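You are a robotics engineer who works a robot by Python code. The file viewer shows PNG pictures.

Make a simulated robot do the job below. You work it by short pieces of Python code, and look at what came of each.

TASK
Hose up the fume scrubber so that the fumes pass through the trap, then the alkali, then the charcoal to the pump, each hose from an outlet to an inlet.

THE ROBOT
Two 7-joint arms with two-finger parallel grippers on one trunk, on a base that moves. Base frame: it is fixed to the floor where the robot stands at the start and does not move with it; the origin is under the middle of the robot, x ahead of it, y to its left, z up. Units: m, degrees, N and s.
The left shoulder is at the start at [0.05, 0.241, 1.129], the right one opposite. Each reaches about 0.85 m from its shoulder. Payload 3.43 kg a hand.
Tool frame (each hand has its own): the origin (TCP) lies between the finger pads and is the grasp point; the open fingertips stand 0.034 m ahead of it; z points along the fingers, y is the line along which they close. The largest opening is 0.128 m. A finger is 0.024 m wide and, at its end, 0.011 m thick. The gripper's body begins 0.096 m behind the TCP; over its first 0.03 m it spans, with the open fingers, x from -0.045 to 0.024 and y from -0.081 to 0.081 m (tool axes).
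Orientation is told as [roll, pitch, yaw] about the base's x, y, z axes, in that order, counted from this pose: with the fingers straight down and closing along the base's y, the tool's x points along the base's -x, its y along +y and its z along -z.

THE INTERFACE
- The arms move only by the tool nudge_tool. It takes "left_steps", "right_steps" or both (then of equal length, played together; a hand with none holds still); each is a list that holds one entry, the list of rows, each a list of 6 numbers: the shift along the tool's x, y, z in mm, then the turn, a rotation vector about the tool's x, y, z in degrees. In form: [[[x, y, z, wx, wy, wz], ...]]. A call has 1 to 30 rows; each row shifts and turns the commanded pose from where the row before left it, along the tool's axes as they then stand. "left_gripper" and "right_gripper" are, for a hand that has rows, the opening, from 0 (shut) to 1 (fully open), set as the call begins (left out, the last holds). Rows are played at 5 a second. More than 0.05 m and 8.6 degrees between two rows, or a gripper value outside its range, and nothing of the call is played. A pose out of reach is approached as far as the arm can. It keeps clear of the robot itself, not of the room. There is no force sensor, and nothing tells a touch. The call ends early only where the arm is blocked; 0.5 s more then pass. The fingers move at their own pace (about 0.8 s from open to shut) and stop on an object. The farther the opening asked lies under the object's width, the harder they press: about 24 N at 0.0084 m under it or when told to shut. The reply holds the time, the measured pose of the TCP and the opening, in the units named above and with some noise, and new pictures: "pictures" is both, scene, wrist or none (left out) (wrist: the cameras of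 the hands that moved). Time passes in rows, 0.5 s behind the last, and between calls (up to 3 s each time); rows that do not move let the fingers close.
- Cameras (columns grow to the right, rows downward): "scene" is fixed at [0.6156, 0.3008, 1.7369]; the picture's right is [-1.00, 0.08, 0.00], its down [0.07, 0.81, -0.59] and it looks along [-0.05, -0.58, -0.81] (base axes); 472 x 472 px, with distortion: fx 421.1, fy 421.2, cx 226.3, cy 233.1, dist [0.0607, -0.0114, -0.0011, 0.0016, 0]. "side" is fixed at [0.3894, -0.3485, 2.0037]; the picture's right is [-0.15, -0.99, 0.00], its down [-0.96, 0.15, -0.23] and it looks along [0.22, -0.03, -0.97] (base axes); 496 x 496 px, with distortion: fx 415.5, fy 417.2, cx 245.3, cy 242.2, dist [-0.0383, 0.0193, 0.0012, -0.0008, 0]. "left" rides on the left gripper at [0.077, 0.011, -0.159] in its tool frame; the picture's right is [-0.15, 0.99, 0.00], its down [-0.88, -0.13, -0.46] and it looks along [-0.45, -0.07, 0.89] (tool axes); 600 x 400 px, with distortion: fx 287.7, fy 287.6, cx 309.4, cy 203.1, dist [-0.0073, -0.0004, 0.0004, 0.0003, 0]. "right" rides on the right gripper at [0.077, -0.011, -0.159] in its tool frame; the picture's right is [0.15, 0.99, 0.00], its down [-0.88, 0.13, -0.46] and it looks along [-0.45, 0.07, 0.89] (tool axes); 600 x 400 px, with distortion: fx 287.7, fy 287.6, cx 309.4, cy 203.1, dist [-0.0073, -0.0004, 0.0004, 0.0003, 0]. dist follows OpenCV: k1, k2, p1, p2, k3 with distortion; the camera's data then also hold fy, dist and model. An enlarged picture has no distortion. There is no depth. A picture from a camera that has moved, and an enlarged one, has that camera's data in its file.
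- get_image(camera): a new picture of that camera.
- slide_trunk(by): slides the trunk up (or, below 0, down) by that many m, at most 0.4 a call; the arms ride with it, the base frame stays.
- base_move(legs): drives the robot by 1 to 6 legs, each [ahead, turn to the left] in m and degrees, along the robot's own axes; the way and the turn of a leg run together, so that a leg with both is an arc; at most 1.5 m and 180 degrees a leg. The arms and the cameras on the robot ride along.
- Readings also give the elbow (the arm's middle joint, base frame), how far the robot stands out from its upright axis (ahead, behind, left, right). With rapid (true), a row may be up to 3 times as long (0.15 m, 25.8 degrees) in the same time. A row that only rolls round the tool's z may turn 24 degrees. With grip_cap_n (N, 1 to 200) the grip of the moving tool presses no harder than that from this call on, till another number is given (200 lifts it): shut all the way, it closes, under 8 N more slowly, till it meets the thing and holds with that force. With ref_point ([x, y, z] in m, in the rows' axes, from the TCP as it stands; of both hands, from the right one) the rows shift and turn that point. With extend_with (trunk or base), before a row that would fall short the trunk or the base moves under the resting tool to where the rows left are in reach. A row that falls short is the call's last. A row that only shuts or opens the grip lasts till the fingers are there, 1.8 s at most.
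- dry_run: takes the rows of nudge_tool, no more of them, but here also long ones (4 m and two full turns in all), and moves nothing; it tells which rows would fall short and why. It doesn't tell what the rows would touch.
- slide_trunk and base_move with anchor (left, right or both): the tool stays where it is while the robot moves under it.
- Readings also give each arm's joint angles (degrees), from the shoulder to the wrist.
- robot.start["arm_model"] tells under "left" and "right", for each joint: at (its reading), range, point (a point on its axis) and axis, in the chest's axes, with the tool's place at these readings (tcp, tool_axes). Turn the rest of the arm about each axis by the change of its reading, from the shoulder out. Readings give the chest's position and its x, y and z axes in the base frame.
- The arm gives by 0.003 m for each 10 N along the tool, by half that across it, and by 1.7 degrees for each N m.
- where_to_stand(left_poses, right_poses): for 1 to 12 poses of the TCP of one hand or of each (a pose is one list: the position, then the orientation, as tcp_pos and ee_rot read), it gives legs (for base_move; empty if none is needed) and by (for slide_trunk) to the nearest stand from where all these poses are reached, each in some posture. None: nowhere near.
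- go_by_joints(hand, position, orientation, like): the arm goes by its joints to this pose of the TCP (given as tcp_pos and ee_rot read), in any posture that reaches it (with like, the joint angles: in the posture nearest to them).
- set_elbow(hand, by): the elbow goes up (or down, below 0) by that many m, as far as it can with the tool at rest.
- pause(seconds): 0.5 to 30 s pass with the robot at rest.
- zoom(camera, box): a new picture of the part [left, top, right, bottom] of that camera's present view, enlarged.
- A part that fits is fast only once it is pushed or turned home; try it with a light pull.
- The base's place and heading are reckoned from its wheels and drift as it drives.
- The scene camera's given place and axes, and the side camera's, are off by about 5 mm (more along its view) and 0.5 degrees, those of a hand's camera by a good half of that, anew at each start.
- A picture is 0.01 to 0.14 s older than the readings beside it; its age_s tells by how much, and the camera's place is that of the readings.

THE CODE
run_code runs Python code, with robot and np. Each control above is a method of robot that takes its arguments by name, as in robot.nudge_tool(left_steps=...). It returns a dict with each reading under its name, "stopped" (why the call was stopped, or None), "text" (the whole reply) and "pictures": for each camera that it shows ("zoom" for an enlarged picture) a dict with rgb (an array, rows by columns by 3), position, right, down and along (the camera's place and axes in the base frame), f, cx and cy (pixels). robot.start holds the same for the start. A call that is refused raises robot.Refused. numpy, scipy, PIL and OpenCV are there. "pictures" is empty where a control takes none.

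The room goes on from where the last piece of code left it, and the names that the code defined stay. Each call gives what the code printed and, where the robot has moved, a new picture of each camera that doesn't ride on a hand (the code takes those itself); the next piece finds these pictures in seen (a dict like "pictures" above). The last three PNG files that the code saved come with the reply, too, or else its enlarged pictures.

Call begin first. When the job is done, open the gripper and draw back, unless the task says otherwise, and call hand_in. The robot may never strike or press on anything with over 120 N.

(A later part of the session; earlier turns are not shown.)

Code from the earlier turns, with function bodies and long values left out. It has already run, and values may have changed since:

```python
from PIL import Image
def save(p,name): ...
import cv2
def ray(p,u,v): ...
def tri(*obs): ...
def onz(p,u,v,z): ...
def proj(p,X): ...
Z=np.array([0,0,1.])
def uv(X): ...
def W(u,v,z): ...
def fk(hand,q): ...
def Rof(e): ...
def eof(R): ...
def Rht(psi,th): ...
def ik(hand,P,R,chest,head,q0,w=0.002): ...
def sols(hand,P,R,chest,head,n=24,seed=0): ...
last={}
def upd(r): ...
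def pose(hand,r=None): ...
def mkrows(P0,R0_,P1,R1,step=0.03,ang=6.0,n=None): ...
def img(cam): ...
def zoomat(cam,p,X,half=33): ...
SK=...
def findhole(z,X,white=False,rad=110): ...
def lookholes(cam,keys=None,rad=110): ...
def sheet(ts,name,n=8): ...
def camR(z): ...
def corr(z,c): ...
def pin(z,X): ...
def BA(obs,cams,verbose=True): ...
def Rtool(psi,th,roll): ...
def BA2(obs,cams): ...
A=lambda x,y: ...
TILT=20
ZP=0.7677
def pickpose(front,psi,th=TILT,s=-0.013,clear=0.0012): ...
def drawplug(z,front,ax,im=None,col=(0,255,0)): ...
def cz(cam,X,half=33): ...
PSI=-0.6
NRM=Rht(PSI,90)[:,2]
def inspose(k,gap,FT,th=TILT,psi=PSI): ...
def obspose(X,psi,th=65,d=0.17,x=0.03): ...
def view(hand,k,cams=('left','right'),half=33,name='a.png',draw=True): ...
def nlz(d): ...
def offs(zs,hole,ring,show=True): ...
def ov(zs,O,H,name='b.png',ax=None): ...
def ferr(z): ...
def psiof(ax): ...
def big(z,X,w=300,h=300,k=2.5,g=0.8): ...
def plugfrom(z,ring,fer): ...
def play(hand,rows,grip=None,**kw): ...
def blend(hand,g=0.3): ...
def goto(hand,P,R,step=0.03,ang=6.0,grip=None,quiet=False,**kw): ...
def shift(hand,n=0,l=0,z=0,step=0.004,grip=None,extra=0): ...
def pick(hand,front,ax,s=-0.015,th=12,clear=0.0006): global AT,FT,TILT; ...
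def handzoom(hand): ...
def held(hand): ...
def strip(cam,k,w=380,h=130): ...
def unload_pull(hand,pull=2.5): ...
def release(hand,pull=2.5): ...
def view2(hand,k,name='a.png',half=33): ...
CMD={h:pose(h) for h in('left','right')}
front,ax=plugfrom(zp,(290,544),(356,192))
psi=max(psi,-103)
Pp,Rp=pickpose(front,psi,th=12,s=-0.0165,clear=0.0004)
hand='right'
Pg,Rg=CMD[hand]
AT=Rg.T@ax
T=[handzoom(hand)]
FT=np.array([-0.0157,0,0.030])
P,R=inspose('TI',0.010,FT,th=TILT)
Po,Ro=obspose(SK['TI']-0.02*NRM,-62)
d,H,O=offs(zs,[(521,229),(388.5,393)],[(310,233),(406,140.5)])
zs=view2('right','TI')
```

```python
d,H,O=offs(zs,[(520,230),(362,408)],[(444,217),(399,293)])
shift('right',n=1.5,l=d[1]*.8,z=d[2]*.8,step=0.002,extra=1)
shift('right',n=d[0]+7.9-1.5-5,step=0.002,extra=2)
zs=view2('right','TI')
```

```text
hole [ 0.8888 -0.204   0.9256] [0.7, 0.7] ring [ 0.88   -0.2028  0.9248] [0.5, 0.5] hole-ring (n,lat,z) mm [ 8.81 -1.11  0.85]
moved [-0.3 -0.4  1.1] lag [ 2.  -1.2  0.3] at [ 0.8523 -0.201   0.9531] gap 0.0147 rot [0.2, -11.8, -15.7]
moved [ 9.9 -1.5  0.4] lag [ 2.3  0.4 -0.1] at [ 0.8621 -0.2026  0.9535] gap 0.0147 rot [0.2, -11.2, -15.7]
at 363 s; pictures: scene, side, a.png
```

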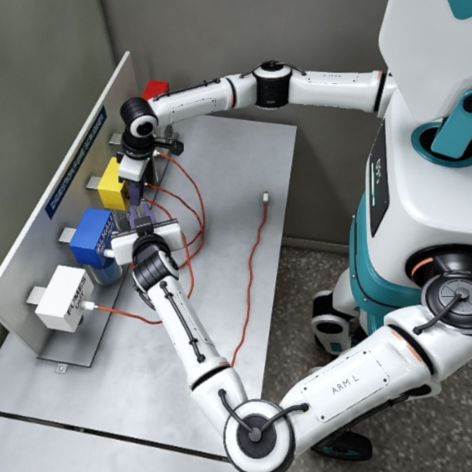

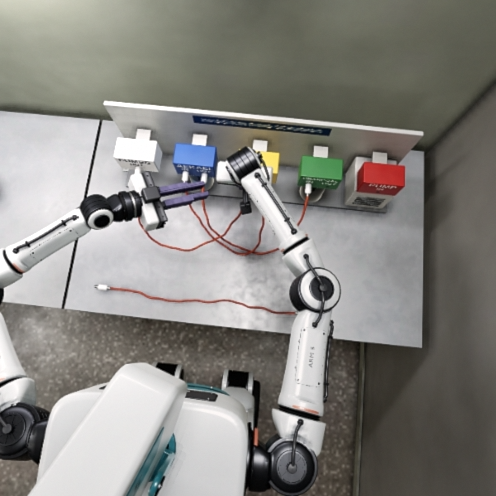

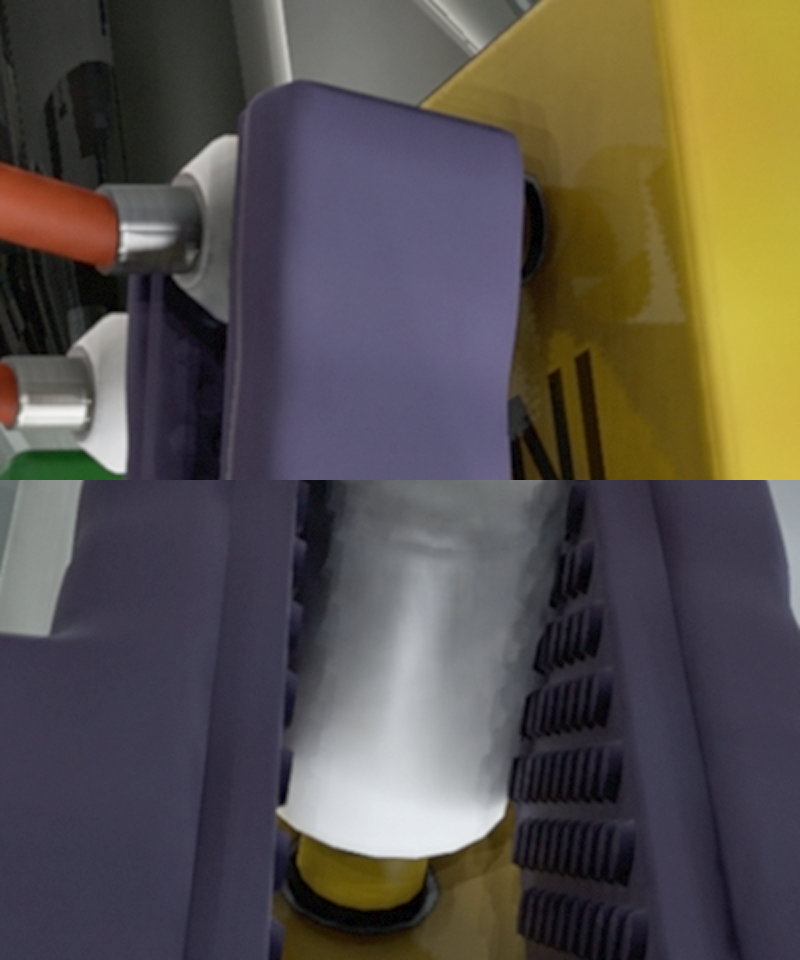

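```python
T=[]
for n in(6.5,3,3):
    shift('right',n=n,step=0.0015,extra=2);T.append(strip('left','TI'))
lag=nlz(CMD['right'][0]-pose('right')[0])[0]*1000
if lag<5.5: shift('right',n=2,step=0.0015,extra=2);T.append(strip('left','TI'))
unload_pull('right');T.append(strip('left','TI'))
release('right');T.append(strip('left','TI'))
Image.fromarray(np.vstack(T[-5:])).save('b.png')
```

```text
moved [5.7 0.4 0.4] lag [ 3.1 -0.1 -0.5] at [ 0.8678 -0.2022  0.9539] gap 0.0147 rot [0.0, -10.8, -15.8]
moved [ 2.7  0.1 -1. ] lag [ 3.5 -0.2  0.5] at [ 0.8705 -0.2021  0.9529] gap 0.0147 rot [0.0, -11.1, -15.7]
moved [0.3 0.1 0.2] lag [ 6.2 -0.3  0.3] at [ 0.8708 -0.202   0.9531] gap 0.0147 rot [-0.1, -10.6, -15.8]
moved [-0.7 -0.1 -0.6] lag [-1.8 -0.2  0.9] at [ 0.8701 -0.2021  0.9525] gap 0.0147 rot [0.1, -11.9, -15.7]
moved [0. 0. 0.] lag [ 0.7 -0.2  0.9] at [ 0.8701 -0.2021  0.9525] gap 0.0147 rot [0.1, -11.9, -15.7]
moved [-10.4   0.2  30.2] lag [ 1.  -0.8 -0. ] at [ 0.859  -0.2006  0.9832] gap 0.0259 rot [0.1, -11.9, -15.7]
at 371 s; pictures: scene, side, b.png
```

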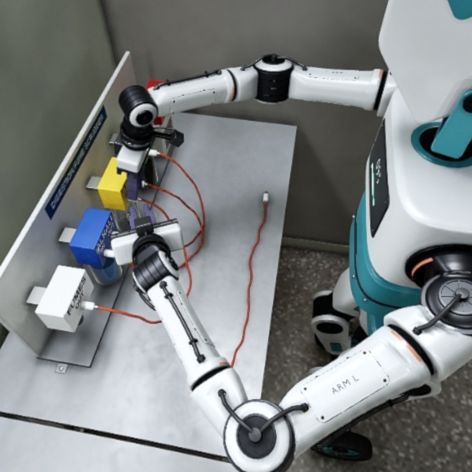

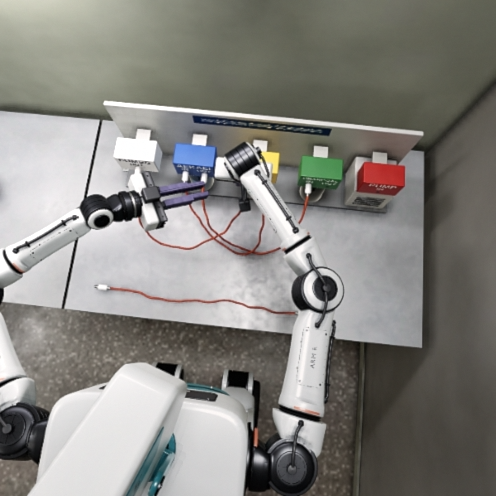

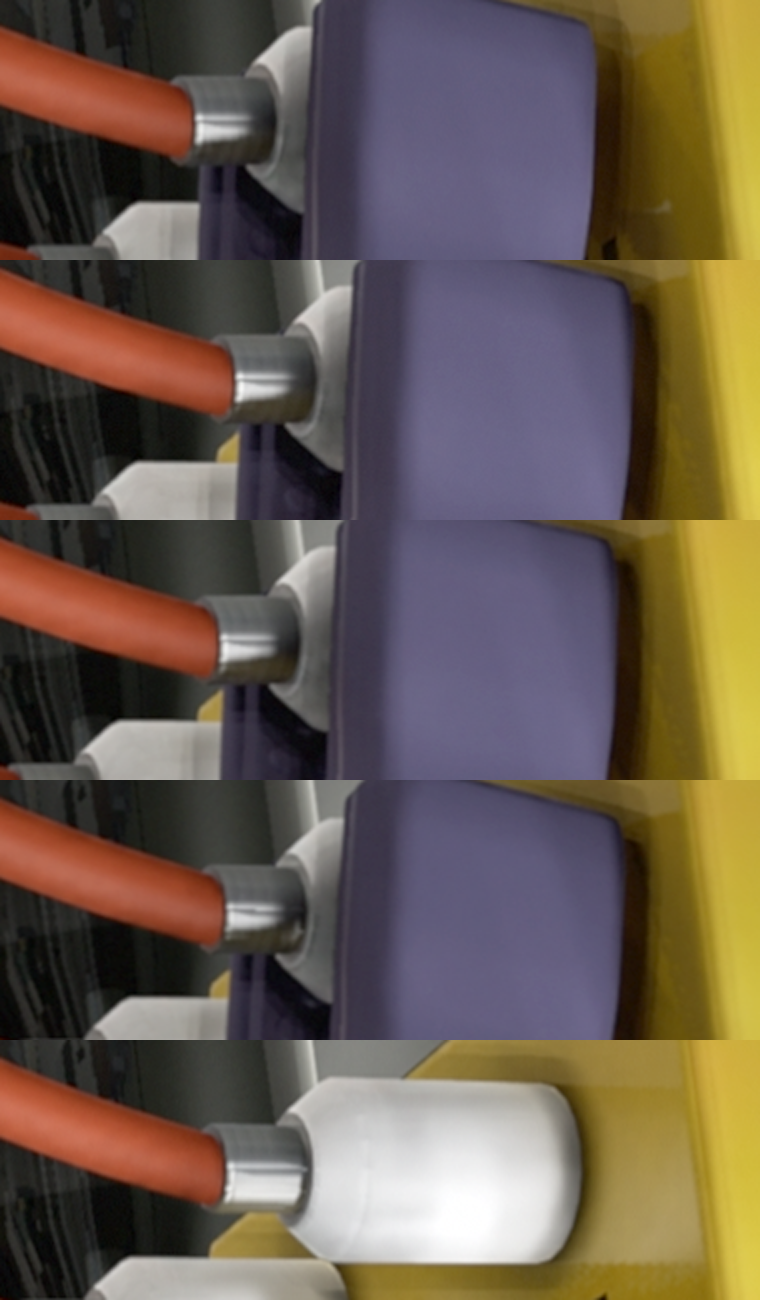

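```python
goto('left',W(0.74,0.10,1.06),Rht(-40,55))
goto('right',W(0.78,-0.24,1.01),Rht(0,15),grip=0.28)
goto('right',W(0.66,-0.35,0.95),Rht(-45,15))
z=robot.zoom(camera='scene',box=[225,160,305,240])['pictures']['zoom']
Pp,Rp=pickpose(W(0.553,-0.405,ZP),-85,th=12)
goto('right',Pp+0.055*Z,Rp,step=0.02,ang=5);upd(robot.pause(seconds=0.7))
X=W(0.553,-0.395,ZP)
p=img('right');save(p,'b.png')
zp=big(cz('right',X,45),X,400,360,2);save(zp,'a.png')
```

```text
left uvz [0.7419 0.1002 1.0587] err mm [ 1.9  0.2 -1.3] deg [ 0.   0.1 -0.2] gap 0.0176 q [ 82.  72. -82. 119.  78. -37.  12.] elb [0.38 0.43 1.19]
right uvz [ 0.7813 -0.24    1.0108] err mm [1.3 0.  0.8] deg [ 0.2 -0.1 -0.2] gap 0.0356 q [ 88.  30. -80.  86.  75. -90.  55.] elb [ 0.54 -0.48  1.19]
right uvz [ 0.6606 -0.3507  0.9517] err mm [ 0.6 -0.7  1.7] deg [ 0.3 -0.2  0.2] gap 0.0356 q [ 78.  51. -80. 115.  69. -98. 107.] elb [ 0.47 -0.57  1.16]
right uvz [ 0.5517 -0.3864  0.8514] err mm [ 0.4 -1.4 -0.3] deg [-0.2  0.3 -0.1] gap 0.0356 q [ 63.  61. -84. 126.  63. -94. 151.] elb [ 0.41 -0.6   1.12]
at 379 s; pictures: scene, side, b.png, a.png
```

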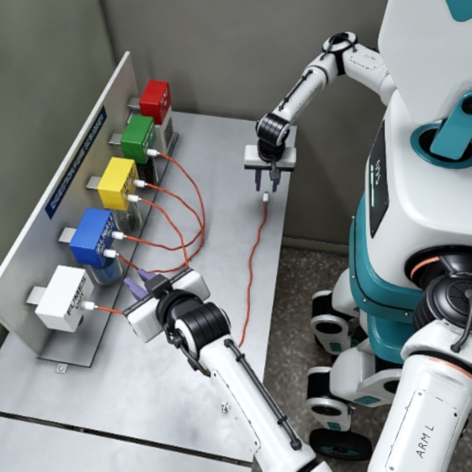

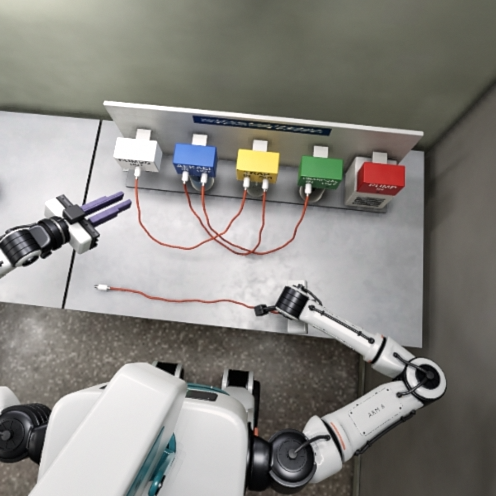

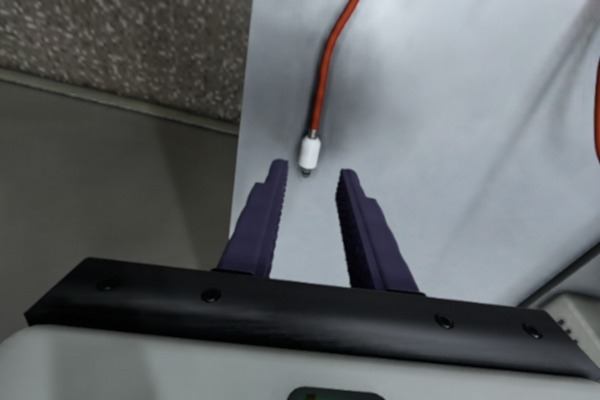

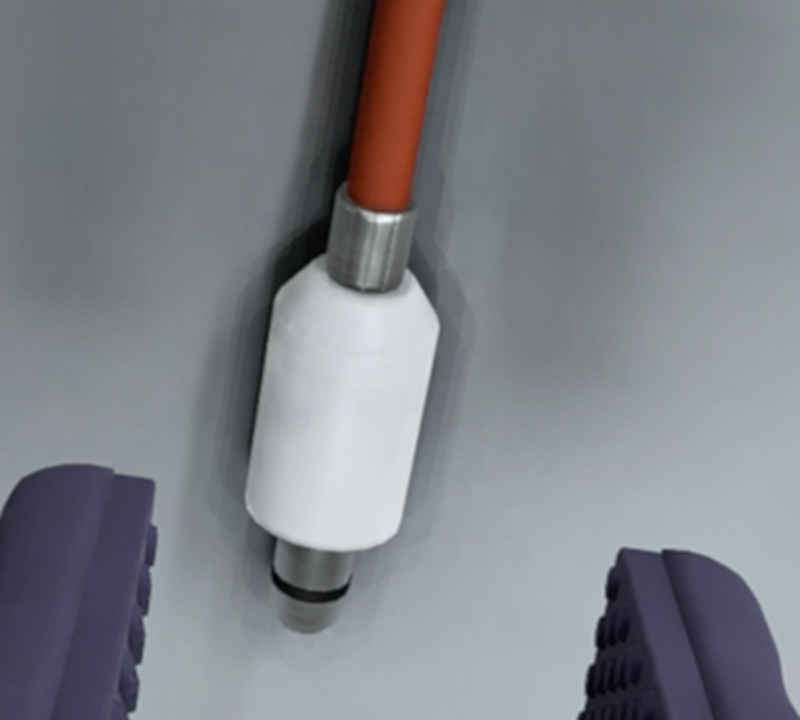

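```python
front,ax=plugfrom(zp,(312,576.5),(377,196))
pick('right',front,ax,s=-0.0165,clear=0.0004);held('right')
```

```text
len 42.95938293217956 front [ 0.5493 -0.4137  0.7677] psi -85.31572911402378
right uvz [ 0.547  -0.3917  0.8203] err mm [-0.4 -1.5 -0.6] deg [-0.3  0.1  0.3] gap 0.0356 q [ 59.  61. -86. 124.  58. -90. 151.] elb [ 0.4  -0.6   1.11]
right uvz [ 0.5466 -0.3877  0.8027] err mm [-0.8  2.5  0.8] deg [-0.3  0.1  0.3] gap 0.0356 q [ 57.  60. -87. 122.  56. -88. 151.] elb [ 0.4  -0.6   1.11]
right uvz [ 0.549  -0.3906  0.7967] err mm [ 1.6 -0.4  0.8] deg [ 0.2  0.1 -0.3] gap 0.0356 q [ 56.  60. -87. 121.  56. -87. 150.] elb [ 0.4  -0.6   1.11]
gap 0.0147 [ 1.5377 -0.5378  0.448 ]
[-0.017   0.      0.0326] [-0.9784  0.0016  0.2069]
moved [-2.2  0.6  8. ] lag [ 1.1 -0.2 -0.2] at [ 0.5468 -0.3901  0.8043] gap 0.0147 rot [-0.1, -11.7, -100.5]
moved [ 2.8 -1.8 21. ] lag [-1.7  1.6 -1.2] at [ 0.5496 -0.3919  0.8253] gap 0.0147 rot [0.1, -11.9, -100.6]
at 387 s; pictures: scene, side, a.png
```

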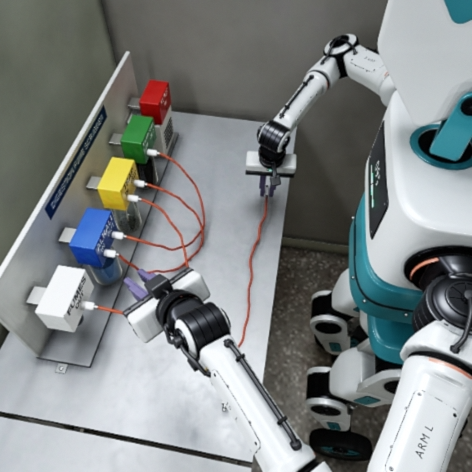

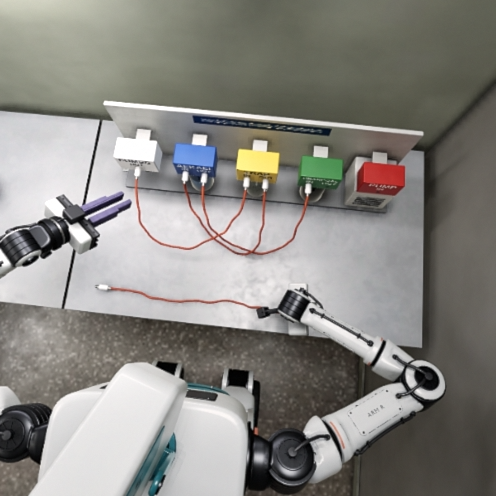

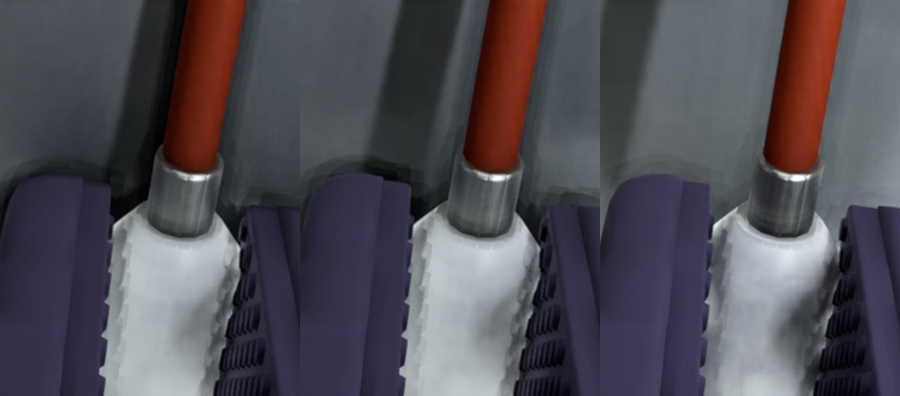

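```python
FT=np.array([-0.0160,0,0.030])
goto('right',W(0.62,-0.46,0.85),Rht(-75,TILT),step=0.012,ang=4);held('right')
goto('right',W(0.70,-0.53,0.90),Rht(-45,TILT),step=0.012,ang=4);held('right')
goto('right',W(0.755,-0.562,0.953),Rht(PSI,TILT),step=0.012,ang=4);held('right')
print(last['stands out'])
r=upd(robot.base_move(legs=[[0.04,0]]));upd(robot.pause(seconds=0.5));print(r['stopped'],last['robot x, y, heading'],uv(np.array(last['chest position'])))
CMD={h:pose(h) for h in('left','right')};print(uv(CMD['right'][0]),last['right_ee_rot']);held('right')
z=cz('right',SK['P'],50);im=z['rgb'].copy();cv2.circle(im,tuple(int(v) for v in pin(z,SK['P'])[0]),3,(0,255,0),-1);Image.fromarray(im).save('a.png')
```

```text
right uvz [ 0.6184 -0.4597  0.8503] err mm [-1.6  0.3  0.3] deg [ 0.1 -0.  -0.2] gap 0.0147 q [ 65.  66. -83. 112.  65. -86. 123.] elb [ 0.39 -0.62  1.14]
right uvz [ 0.6997 -0.5305  0.9002] err mm [-0.3 -0.5  0.2] deg [ 0.   0.1 -0.3] gap 0.0147 q [ 73.  67. -80.  95.  71. -81.  74.] elb [ 0.39 -0.62  1.16]
right uvz [ 0.7543 -0.5617  0.9546] err mm [-0.7  0.3  1.6] deg [-0.1  0.1  0.2] gap 0.0147 q [ 78.  64. -75.  78.  81. -81.  13.] elb [ 0.41 -0.61  1.17]
[0.571, 0.28, 0.593, 0.572]
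None [0.213, -0.1563, -15.2] [ 0.2483 -0.0974  1.2001]
[ 0.795  -0.5635  0.9549] [-0.1, -11.9, -15.4]
at 396 s; pictures: scene, side, a.png
```

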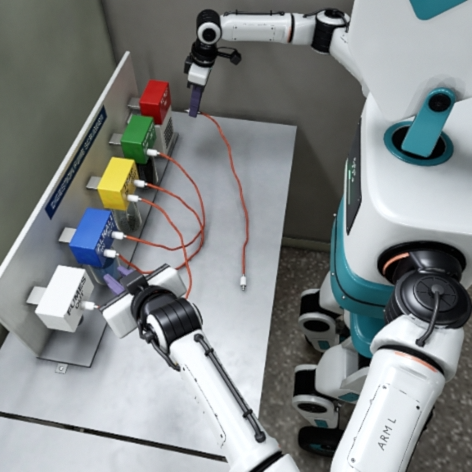

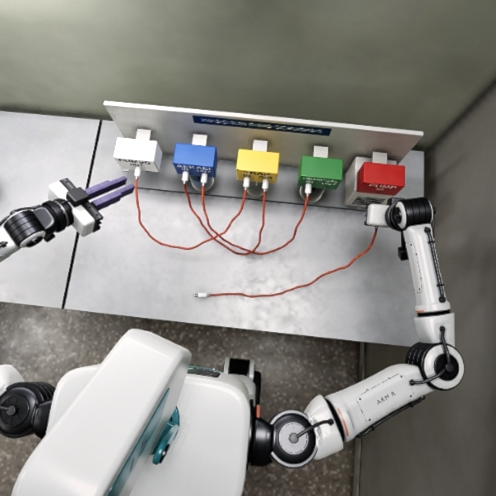

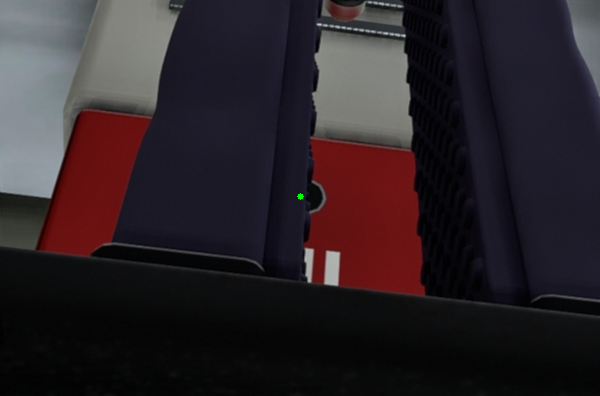

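```python
P,R=inspose('P',0.012,FT,th=TILT)
goto('right',P,R,step=0.012);held('right')
Po,Ro=obspose(SK['P']-0.02*NRM,-62,d=0.185)
rows=mkrows(*CMD['left'],W(0.77,-0.15,1.06),Ro)+mkrows(W(0.77,-0.15,1.06),Ro,Po,Ro)
t=robot.dry_run(left_steps=[rows])['text'];print(t)
if 'every row' in t:
    goto('left',W(0.77,-0.15,1.06),Ro);goto('left',Po,Ro);upd(robot.pause(seconds=1))
    zs=view2('right','P')
```

```text
right uvz [ 0.8326 -0.5622  0.9538] err mm [-2.2  1.1 -0.2] deg [-0.1  0.1  0.2] gap 0.0147 q [ 79.  56. -75.  65.  80. -81.   8.] elb [ 0.49 -0.58  1.17]
every row is in reach
left uvz [ 0.7719 -0.1529  1.0596] err mm [ 1.9 -2.9 -0.4] deg [ 0.1  0.2 -0.1] gap 0.0176 q [ 80.  37. -85. 108.  64. -28.  20.] elb [0.55 0.31 1.15]
left uvz [ 0.7906 -0.4263  1.0372] err mm [0.3 0.5 3.8] deg [ 0.1  0.2 -0.1] gap 0.0176 q [ 78. -15. -85.  59.  53. -28.  25.] elb [0.59 0.04 1.14]
at 403 s; pictures: scene, side, a.png
```

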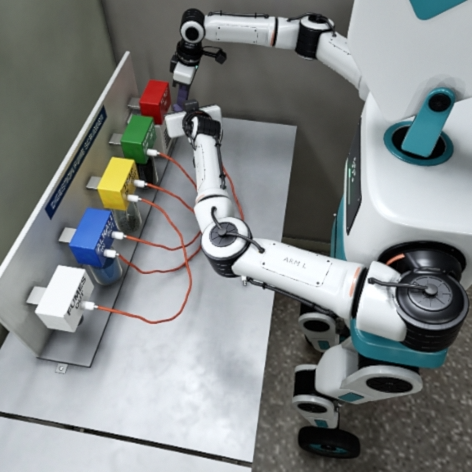

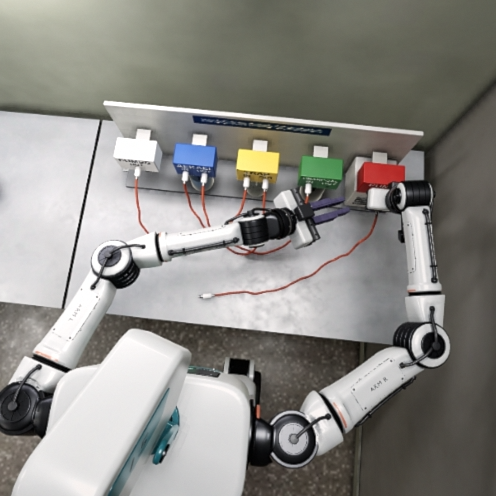

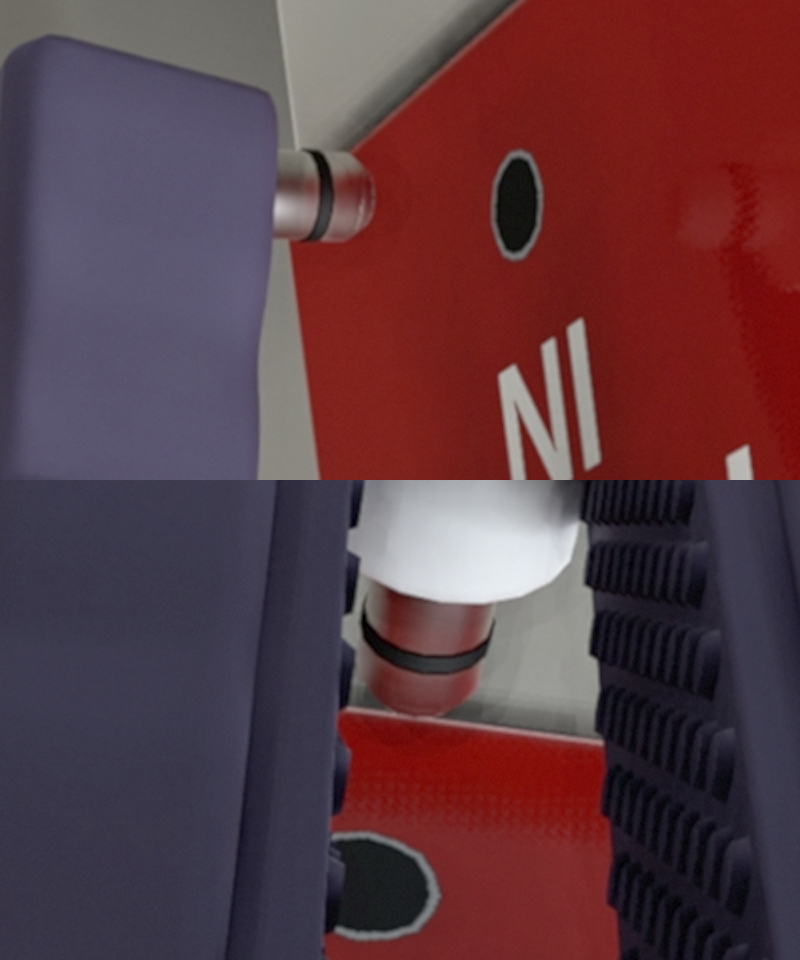

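```python
d,H,O=offs(zs,[(517,205),(364,406)],[(311,196),(428,142.5)])
shift('right',n=d[0]-6.4-3,l=d[1],z=d[2],step=0.003,extra=3)
zs=view2('right','P')
```

```text
hole [ 0.8861 -0.5644  0.9251] [1.9, 1.9] ring [ 0.863  -0.5632  0.9249] [1.7, 1.7] hole-ring (n,lat,z) mm [23.18 -0.98  0.15]
moved [15.5 -1.1  0.8] lag [-0.2 -0.9 -0.3] at [ 0.8481 -0.5632  0.9544] gap 0.0147 rot [-0.1, -11.9, -15.4]
at 405 s; pictures: scene, side, a.png
```

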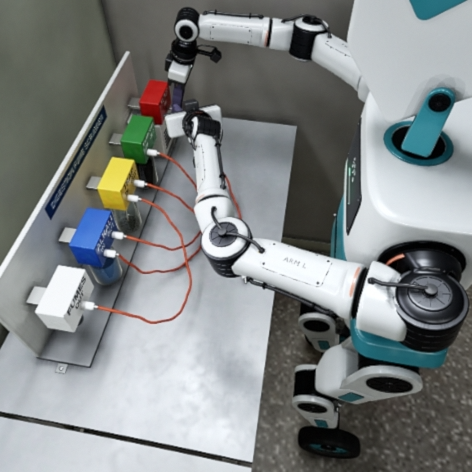

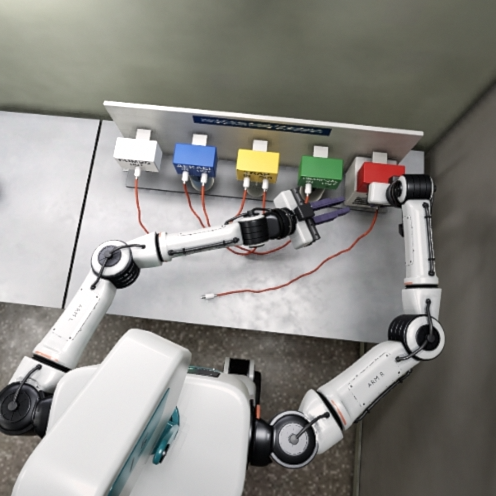

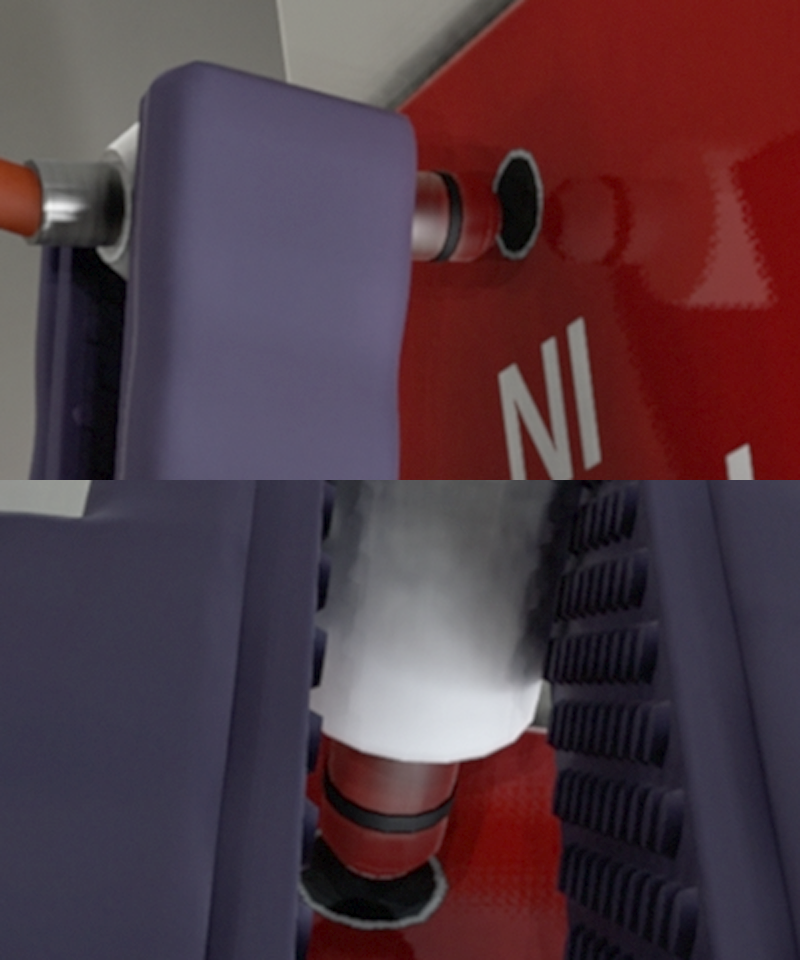

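```python
d,H,O=offs(zs,[(517,204),(373,395)],[(440,217),(390,302)])
shift('right',n=1.5,l=d[1]*.8,z=d[2]*.8,step=0.002,extra=1)
shift('right',n=d[0]+7.9-1.5-5,step=0.002,extra=2)
zs=view2('right','P')
```

```text
hole [ 0.8851 -0.5638  0.9247] [1.1, 1.1] ring [ 0.8763 -0.5638  0.926 ] [0.9, 0.9] hole-ring (n,lat,z) mm [ 8.85  0.1  -1.35]
moved [ 0.6  0.7 -0.9] lag [ 0.7 -1.5 -0.5] at [ 0.8487 -0.5625  0.9535] gap 0.0147 rot [-0.1, -11.9, -15.4]
moved [ 9.3 -1.  -1.4] lag [ 1.6 -0.5  0.9] at [ 0.858  -0.5636  0.9521] gap 0.0147 rot [-0.1, -11.9, -15.5]
at 407 s; pictures: scene, side, a.png
```

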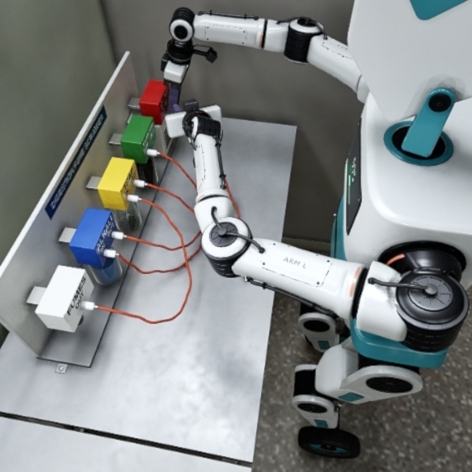

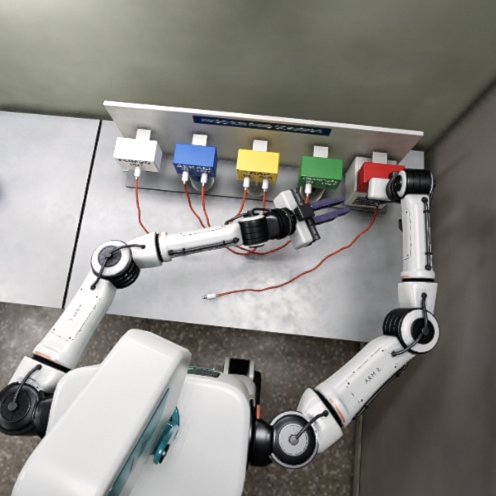

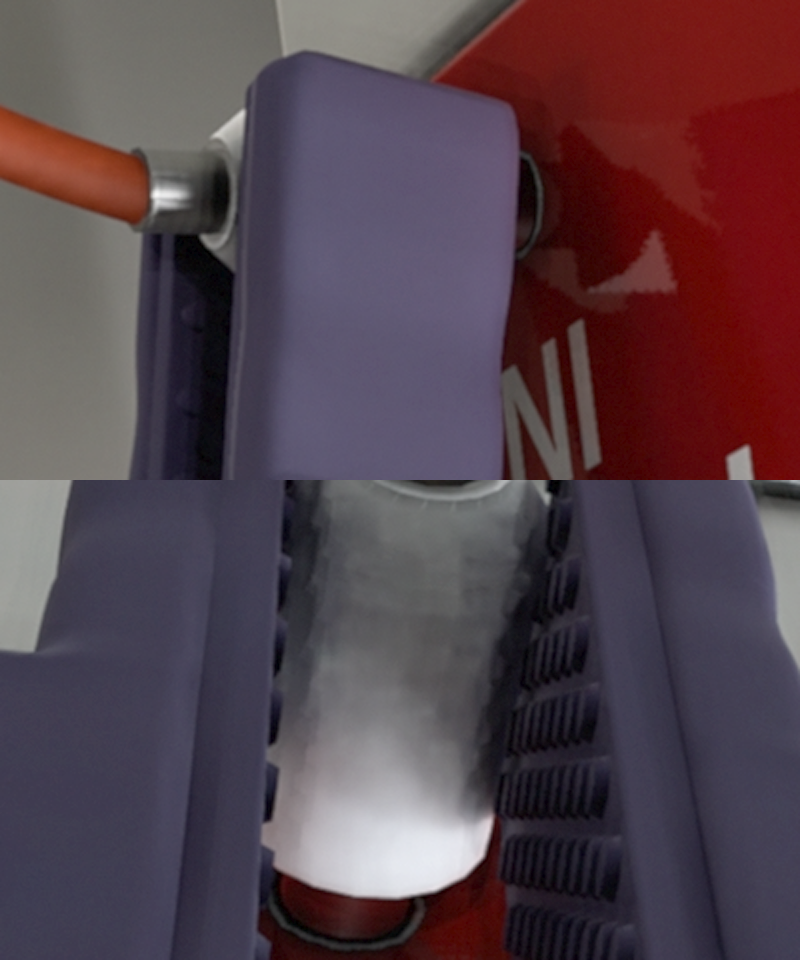

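```python
def home(hand,obs,k,steps=(5.5,3,3)):
    T=[]
    for n in steps:
        shift(hand,n=n,step=0.0015,extra=2);T.append(strip(obs,k))
    lag=nlz(CMD[hand][0]-pose(hand)[0])[0]*1000
    if lag<5.5: shift(hand,n=2,step=0.0015,extra=2);T.append(strip(obs,k))
    unload_pull(hand);T.append(strip(obs,k))
    release(hand);T.append(strip(obs,k))
    Image.fromarray(np.vstack(T[-5:])).save('b.png')
home('right','left','P')
```

```text
moved [ 3.3 -0.   0.8] lag [ 3.8 -0.5  0.1] at [ 0.8613 -0.5637  0.9529] gap 0.0147 rot [-0.1, -11.4, -15.4]
moved [3.6 1.5 0.7] lag [ 3.2 -2.  -0.6] at [ 0.865  -0.5622  0.9536] gap 0.0147 rot [0.0, -11.3, -15.3]
moved [1.3 0.1 0.1] lag [ 4.9 -2.1 -0.7] at [ 0.8663 -0.5621  0.9537] gap 0.0147 rot [0.1, -11.2, -15.4]
moved [ 0.2 -0.1  0.1] lag [ 6.6 -1.9 -0.8] at [ 0.8666 -0.5623  0.9538] gap 0.0147 rot [0.0, -10.7, -15.4]
moved [-0.5 -1.5 -1.4] lag [-2.  -0.4  0.6] at [ 0.866  -0.5638  0.9524] gap 0.0147 rot [-0.2, -12.0, -15.6]
moved [ 0.1 -0.1  0.1] lag [ 0.4 -0.4  0.5] at [ 0.8661 -0.5638  0.9525] gap 0.0147 rot [-0.2, -12.0, -15.6]
moved [-9.3 -0.7 30.8] lag [-0.6  0.3 -0.7] at [ 0.8571 -0.5637  0.9836] gap 0.0258 rot [-0.2, -12.0, -15.6]
at 416 s; pictures: scene, side, b.png
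```

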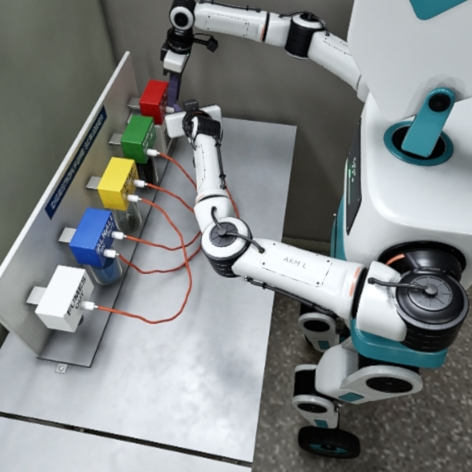

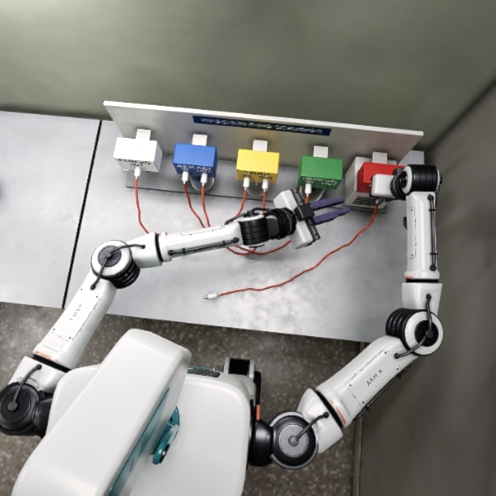

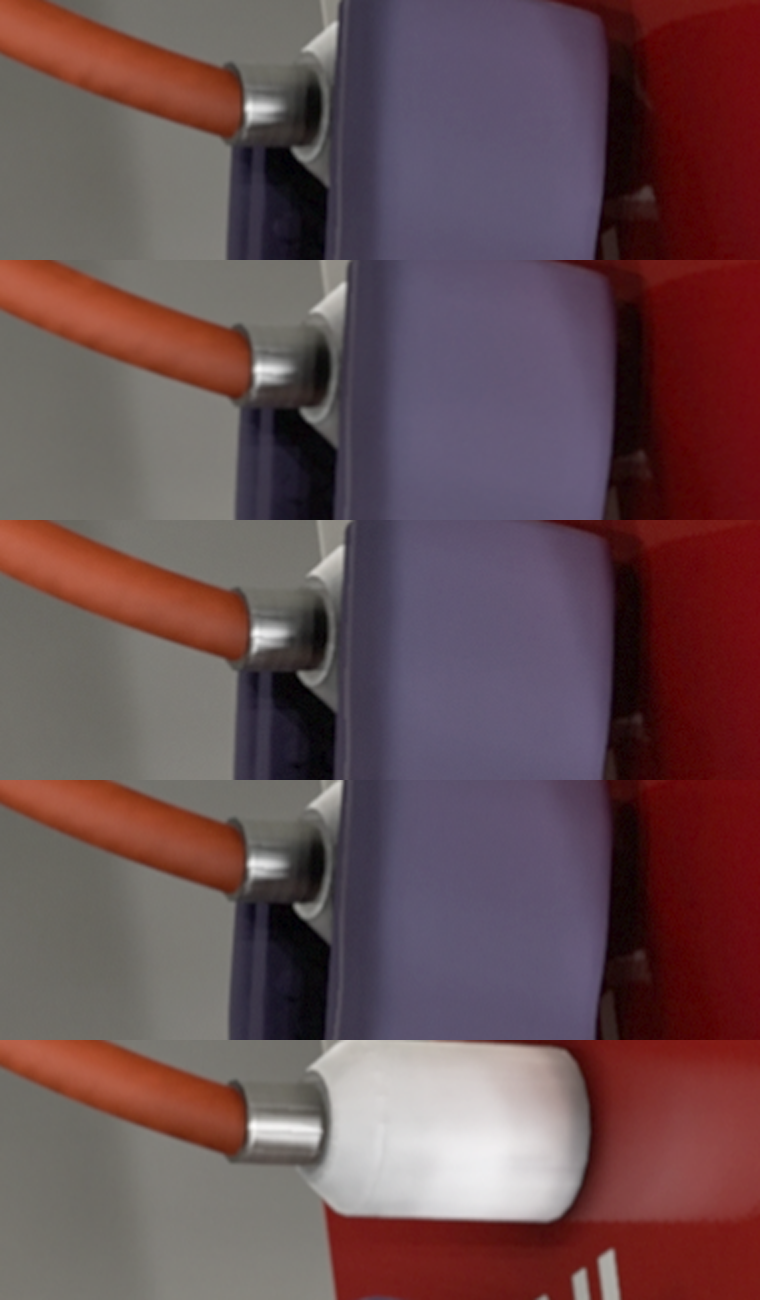

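```python
goto('left',W(0.77,-0.12,1.07),Ro);goto('left',W(0.77,0.14,1.07),Rht(-30,50))
goto('right',W(0.80,-0.52,1.02),Rht(0,15),grip=0.28)
r=upd(robot.base_move(legs=[[-0.04,0]]));upd(robot.pause(seconds=0.5));print(r['stopped'],last['robot x, y, heading'],uv(np.array(last['chest position'])))
CMD={h:pose(h) for h in('left','right')}
z=robot.zoom(camera='scene',box=[205,230,285,310])['pictures']['zoom'];save(z,'c.png');zC=z
Pp,Rp=pickpose(W(0.57,-0.10,ZP),105,th=12)
A1=(W(0.66,-0.30,0.98),Rht(40,15))
rows=mkrows(*CMD['right'],*A1)+mkrows(*A1,Pp+0.055*Z,Rp)+mkrows(Pp+0.055*Z,Rp,Pp,Rp)
t=robot.dry_run(right_steps=[rows])['text'];print(t)
if 'every row' in t:
    goto('right',*A1);goto('right',Pp+0.055*Z,Rp,step=0.025);upd(robot.pause(seconds=0.7))
    X=W(0.573,-0.112,ZP)
    p=img('right');save(p,'b.png')
    zp=big(cz('right',X,45),X,400,360,2);save(zp,'a.png')
```

```text
left uvz [ 0.7669 -0.1181  1.0713] err mm [-3.1  1.9  1.3] deg [-0.1  0.1 -0.1] gap 0.0176 q [ 82.  43. -86. 111.  72. -26.  14.] elb [0.53 0.34 1.17]
left uvz [0.7707 0.1377 1.0697] err mm [ 0.7 -2.3 -0.3] deg [-0.  -0.  -0.1] gap 0.0176 q [ 86.  75. -81. 123.  73. -47.  25.] elb [0.4  0.44 1.2 ]
right uvz [ 0.7992 -0.5183  1.0204] err mm [-0.8  1.7  0.4] deg [-0.1 -0.2  0.1] gap 0.0357 q [ 84.  63. -73.  85.  81. -87.  21.] elb [ 0.45 -0.61  1.19]
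None [0.1771, -0.1456, -15.3] [ 0.207  -0.0965  1.2024]
every row is in reach
right uvz [ 0.6609 -0.2996  0.9798] err mm [ 0.9  0.4 -0.2] deg [-0.1 -0.  -0.1] gap 0.0357 q [ 80.  56. -77. 116.  82. -83.  19.] elb [ 0.44 -0.58  1.17]
right uvz [ 0.5743 -0.1196  0.8528] err mm [-0.9 -0.2  1.1] deg [ 0.1 -0.1 -0. ] gap 0.0357 q [ 70.  27. -89. 108.  75. -77. -24.] elb [ 0.52 -0.46  1.1 ]
at 430 s; pictures: scene, side, c.png, b.png, a.png
```

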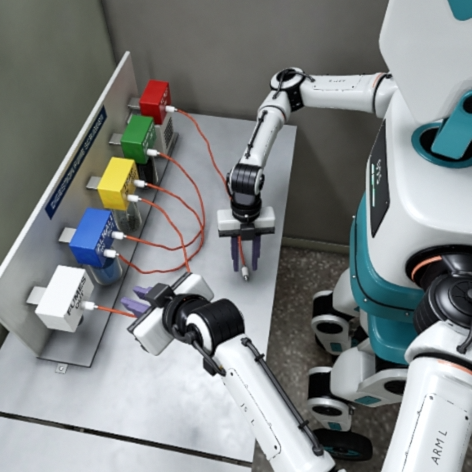

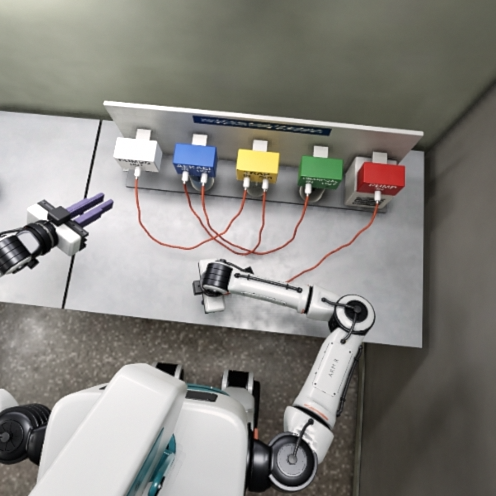

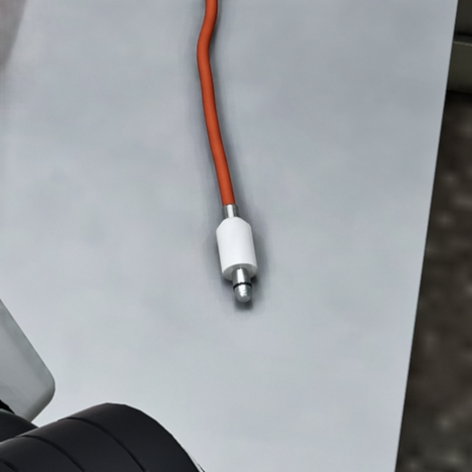

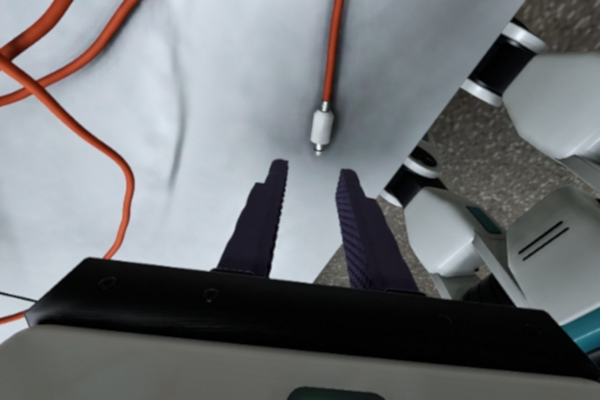

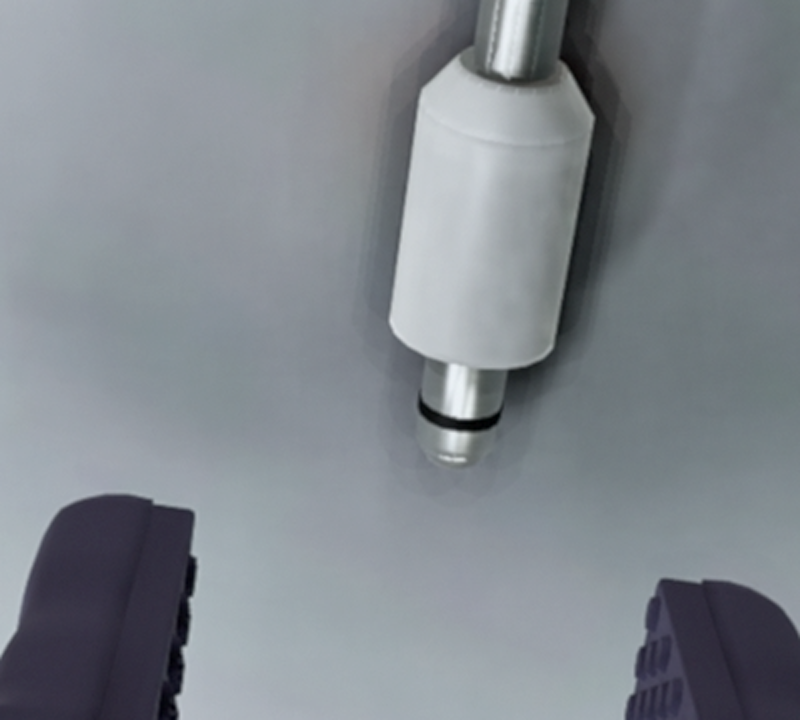

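```python
o=onz(zp,460,405,ZP);f=onz(zp,507,109,ZP);ax=(o-f)/np.linalg.norm(o-f);front=(o-0.0079*ax+f+0.0228*ax)/2
print(np.linalg.norm(o-f),uv(front),psiof(ax),uv(onz(zp,472,332,ZP)))
pick('right',front,ax,s=-0.016,clear=0.0003);held('right')
```

```text
0.030567245601969974 [ 0.5681 -0.1175  0.7677] 106.31091688684303 [ 0.5681 -0.1177  0.7677]
right uvz [ 0.5729 -0.141   0.8218] err mm [-1.6 -1.3  1. ] deg [ 0.1  0.1 -0.1] gap 0.0357 q [ 66.  30. -91. 107.  73. -73. -29.] elb [ 0.52 -0.48  1.09]
right uvz [ 0.5751 -0.1388  0.8015] err mm [ 0.6  0.9 -0.3] deg [-0.   0.1 -0.1] gap 0.0357 q [ 65.  29. -93. 105.  71. -71. -29.] elb [ 0.51 -0.47  1.08]
right uvz [ 0.5755 -0.1391  0.7956] err mm [ 1.   0.6 -0.2] deg [ 0.   0.  -0.1] gap 0.0357 q [ 65.  29. -93. 104.  71. -70. -30.] elb [ 0.51 -0.47  1.08]
gap 0.0145 [ 1.0888 -0.6203  0.748 ]
[-0.0167  0.      0.0322] [-0.9781  0.0006  0.2079]
moved [-3.5  0.4  7.6] lag [ 2.7  0.4 -0.4] at [ 0.5721 -0.1399  0.8041] gap 0.0145 rot [0.0, -12.0, 91.2]
moved [ 3.   1.1 18.7] lag [-0.3 -0.6  0.9] at [ 0.5751 -0.1389  0.8228] gap 0.0145 rot [0.0, -12.0, 91.2]
at 438 s; pictures: scene, side, a.png
```

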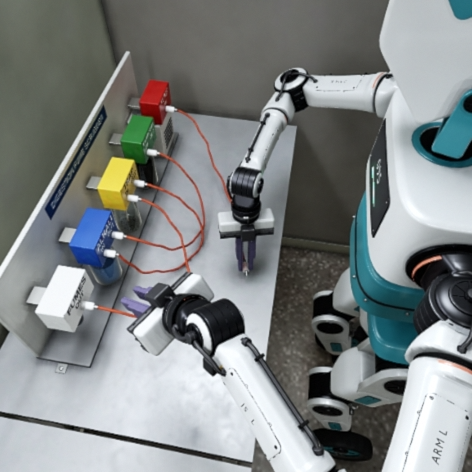

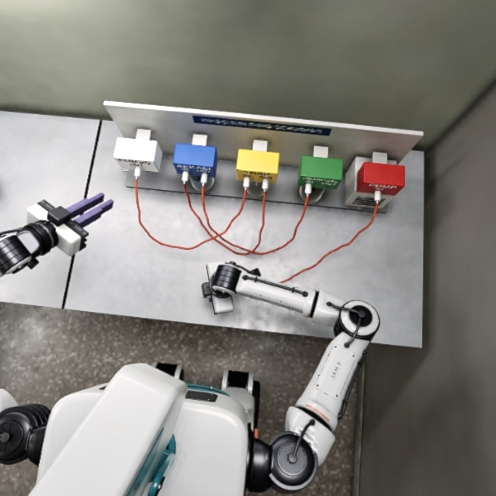

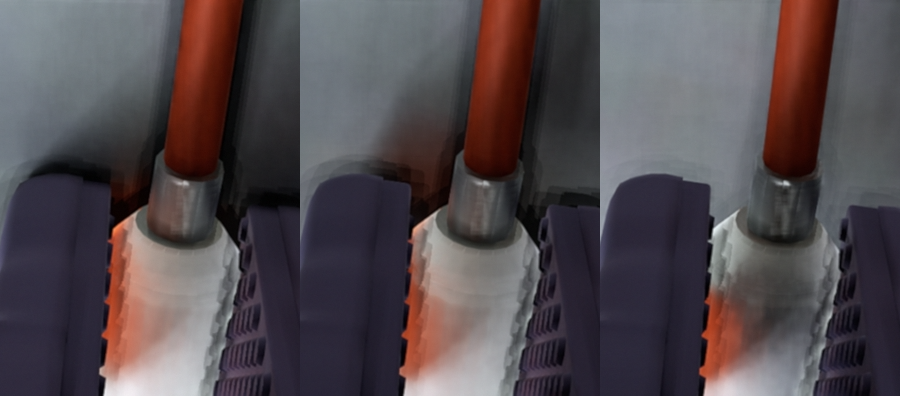

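```python
FT=np.array([-0.0168,0,0.030])
goto('right',W(0.63,-0.21,0.90),Rht(70,TILT),step=0.012,ang=4);held('right')
goto('right',W(0.69,-0.35,0.96),Rht(30,TILT),step=0.012,ang=4);held('right')
P,R=inspose('CO',0.011,FT,th=TILT)
goto('right',P-0.07*NRM,R,step=0.012,ang=4);held('right')
goto('right',P,R,step=0.012);held('right')
Po,Ro=obspose(SK['CO']-0.02*NRM,-62)
goto('left',W(0.76,-0.08,1.06),Ro);goto('left',Po,Ro);upd(robot.pause(seconds=1))
zs=view2('right','CO')
```

```text
right uvz [ 0.6294 -0.2084  0.8968] err mm [-0.6  1.6 -3.2] deg [ 0.2 -0.2  0.1] gap 0.0146 q [ 72.  42. -82. 112.  76. -78.  -0.] elb [ 0.49 -0.53  1.13]
right uvz [ 0.6891 -0.3509  0.9612] err mm [-0.9 -0.9  1.2] deg [-0.1 -0.1 -0.2] gap 0.0146 q [ 77.  57. -75. 108.  80. -84.  20.] elb [ 0.44 -0.59  1.17]
right uvz [ 0.7675 -0.4238  0.9516] err mm [ 0.6  0.1 -1.6] deg [-0.1  0.2 -0.2] gap 0.0146 q [ 78.  52. -77.  87.  76. -84.  34.] elb [ 0.46 -0.57  1.17]
right uvz [ 0.8381 -0.4254  0.9551] err mm [ 1.1 -0.8  1.9] deg [-0.3  0.2 -0.2] gap 0.0146 q [ 80.  40. -76.  64.  75. -83.  24.] elb [ 0.51 -0.52  1.17]
left uvz [ 0.7595 -0.0794  1.0619] err mm [-0.5  0.6  1.9] deg [-0.1  0.   0. ] gap 0.0176 q [ 78.  46. -82. 104.  90. -26.  -9.] elb [0.49 0.35 1.16]
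left uvz [ 0.7987 -0.3006  1.0244] err mm [ 0.2 -0.6 -1.9] deg [-0.   0.1 -0.1] gap 0.0176 q [ 76.   6. -85.  73.  66. -25.  11.] elb [0.56 0.16 1.13]
at 453 s; pictures: scene, side, a.png
```

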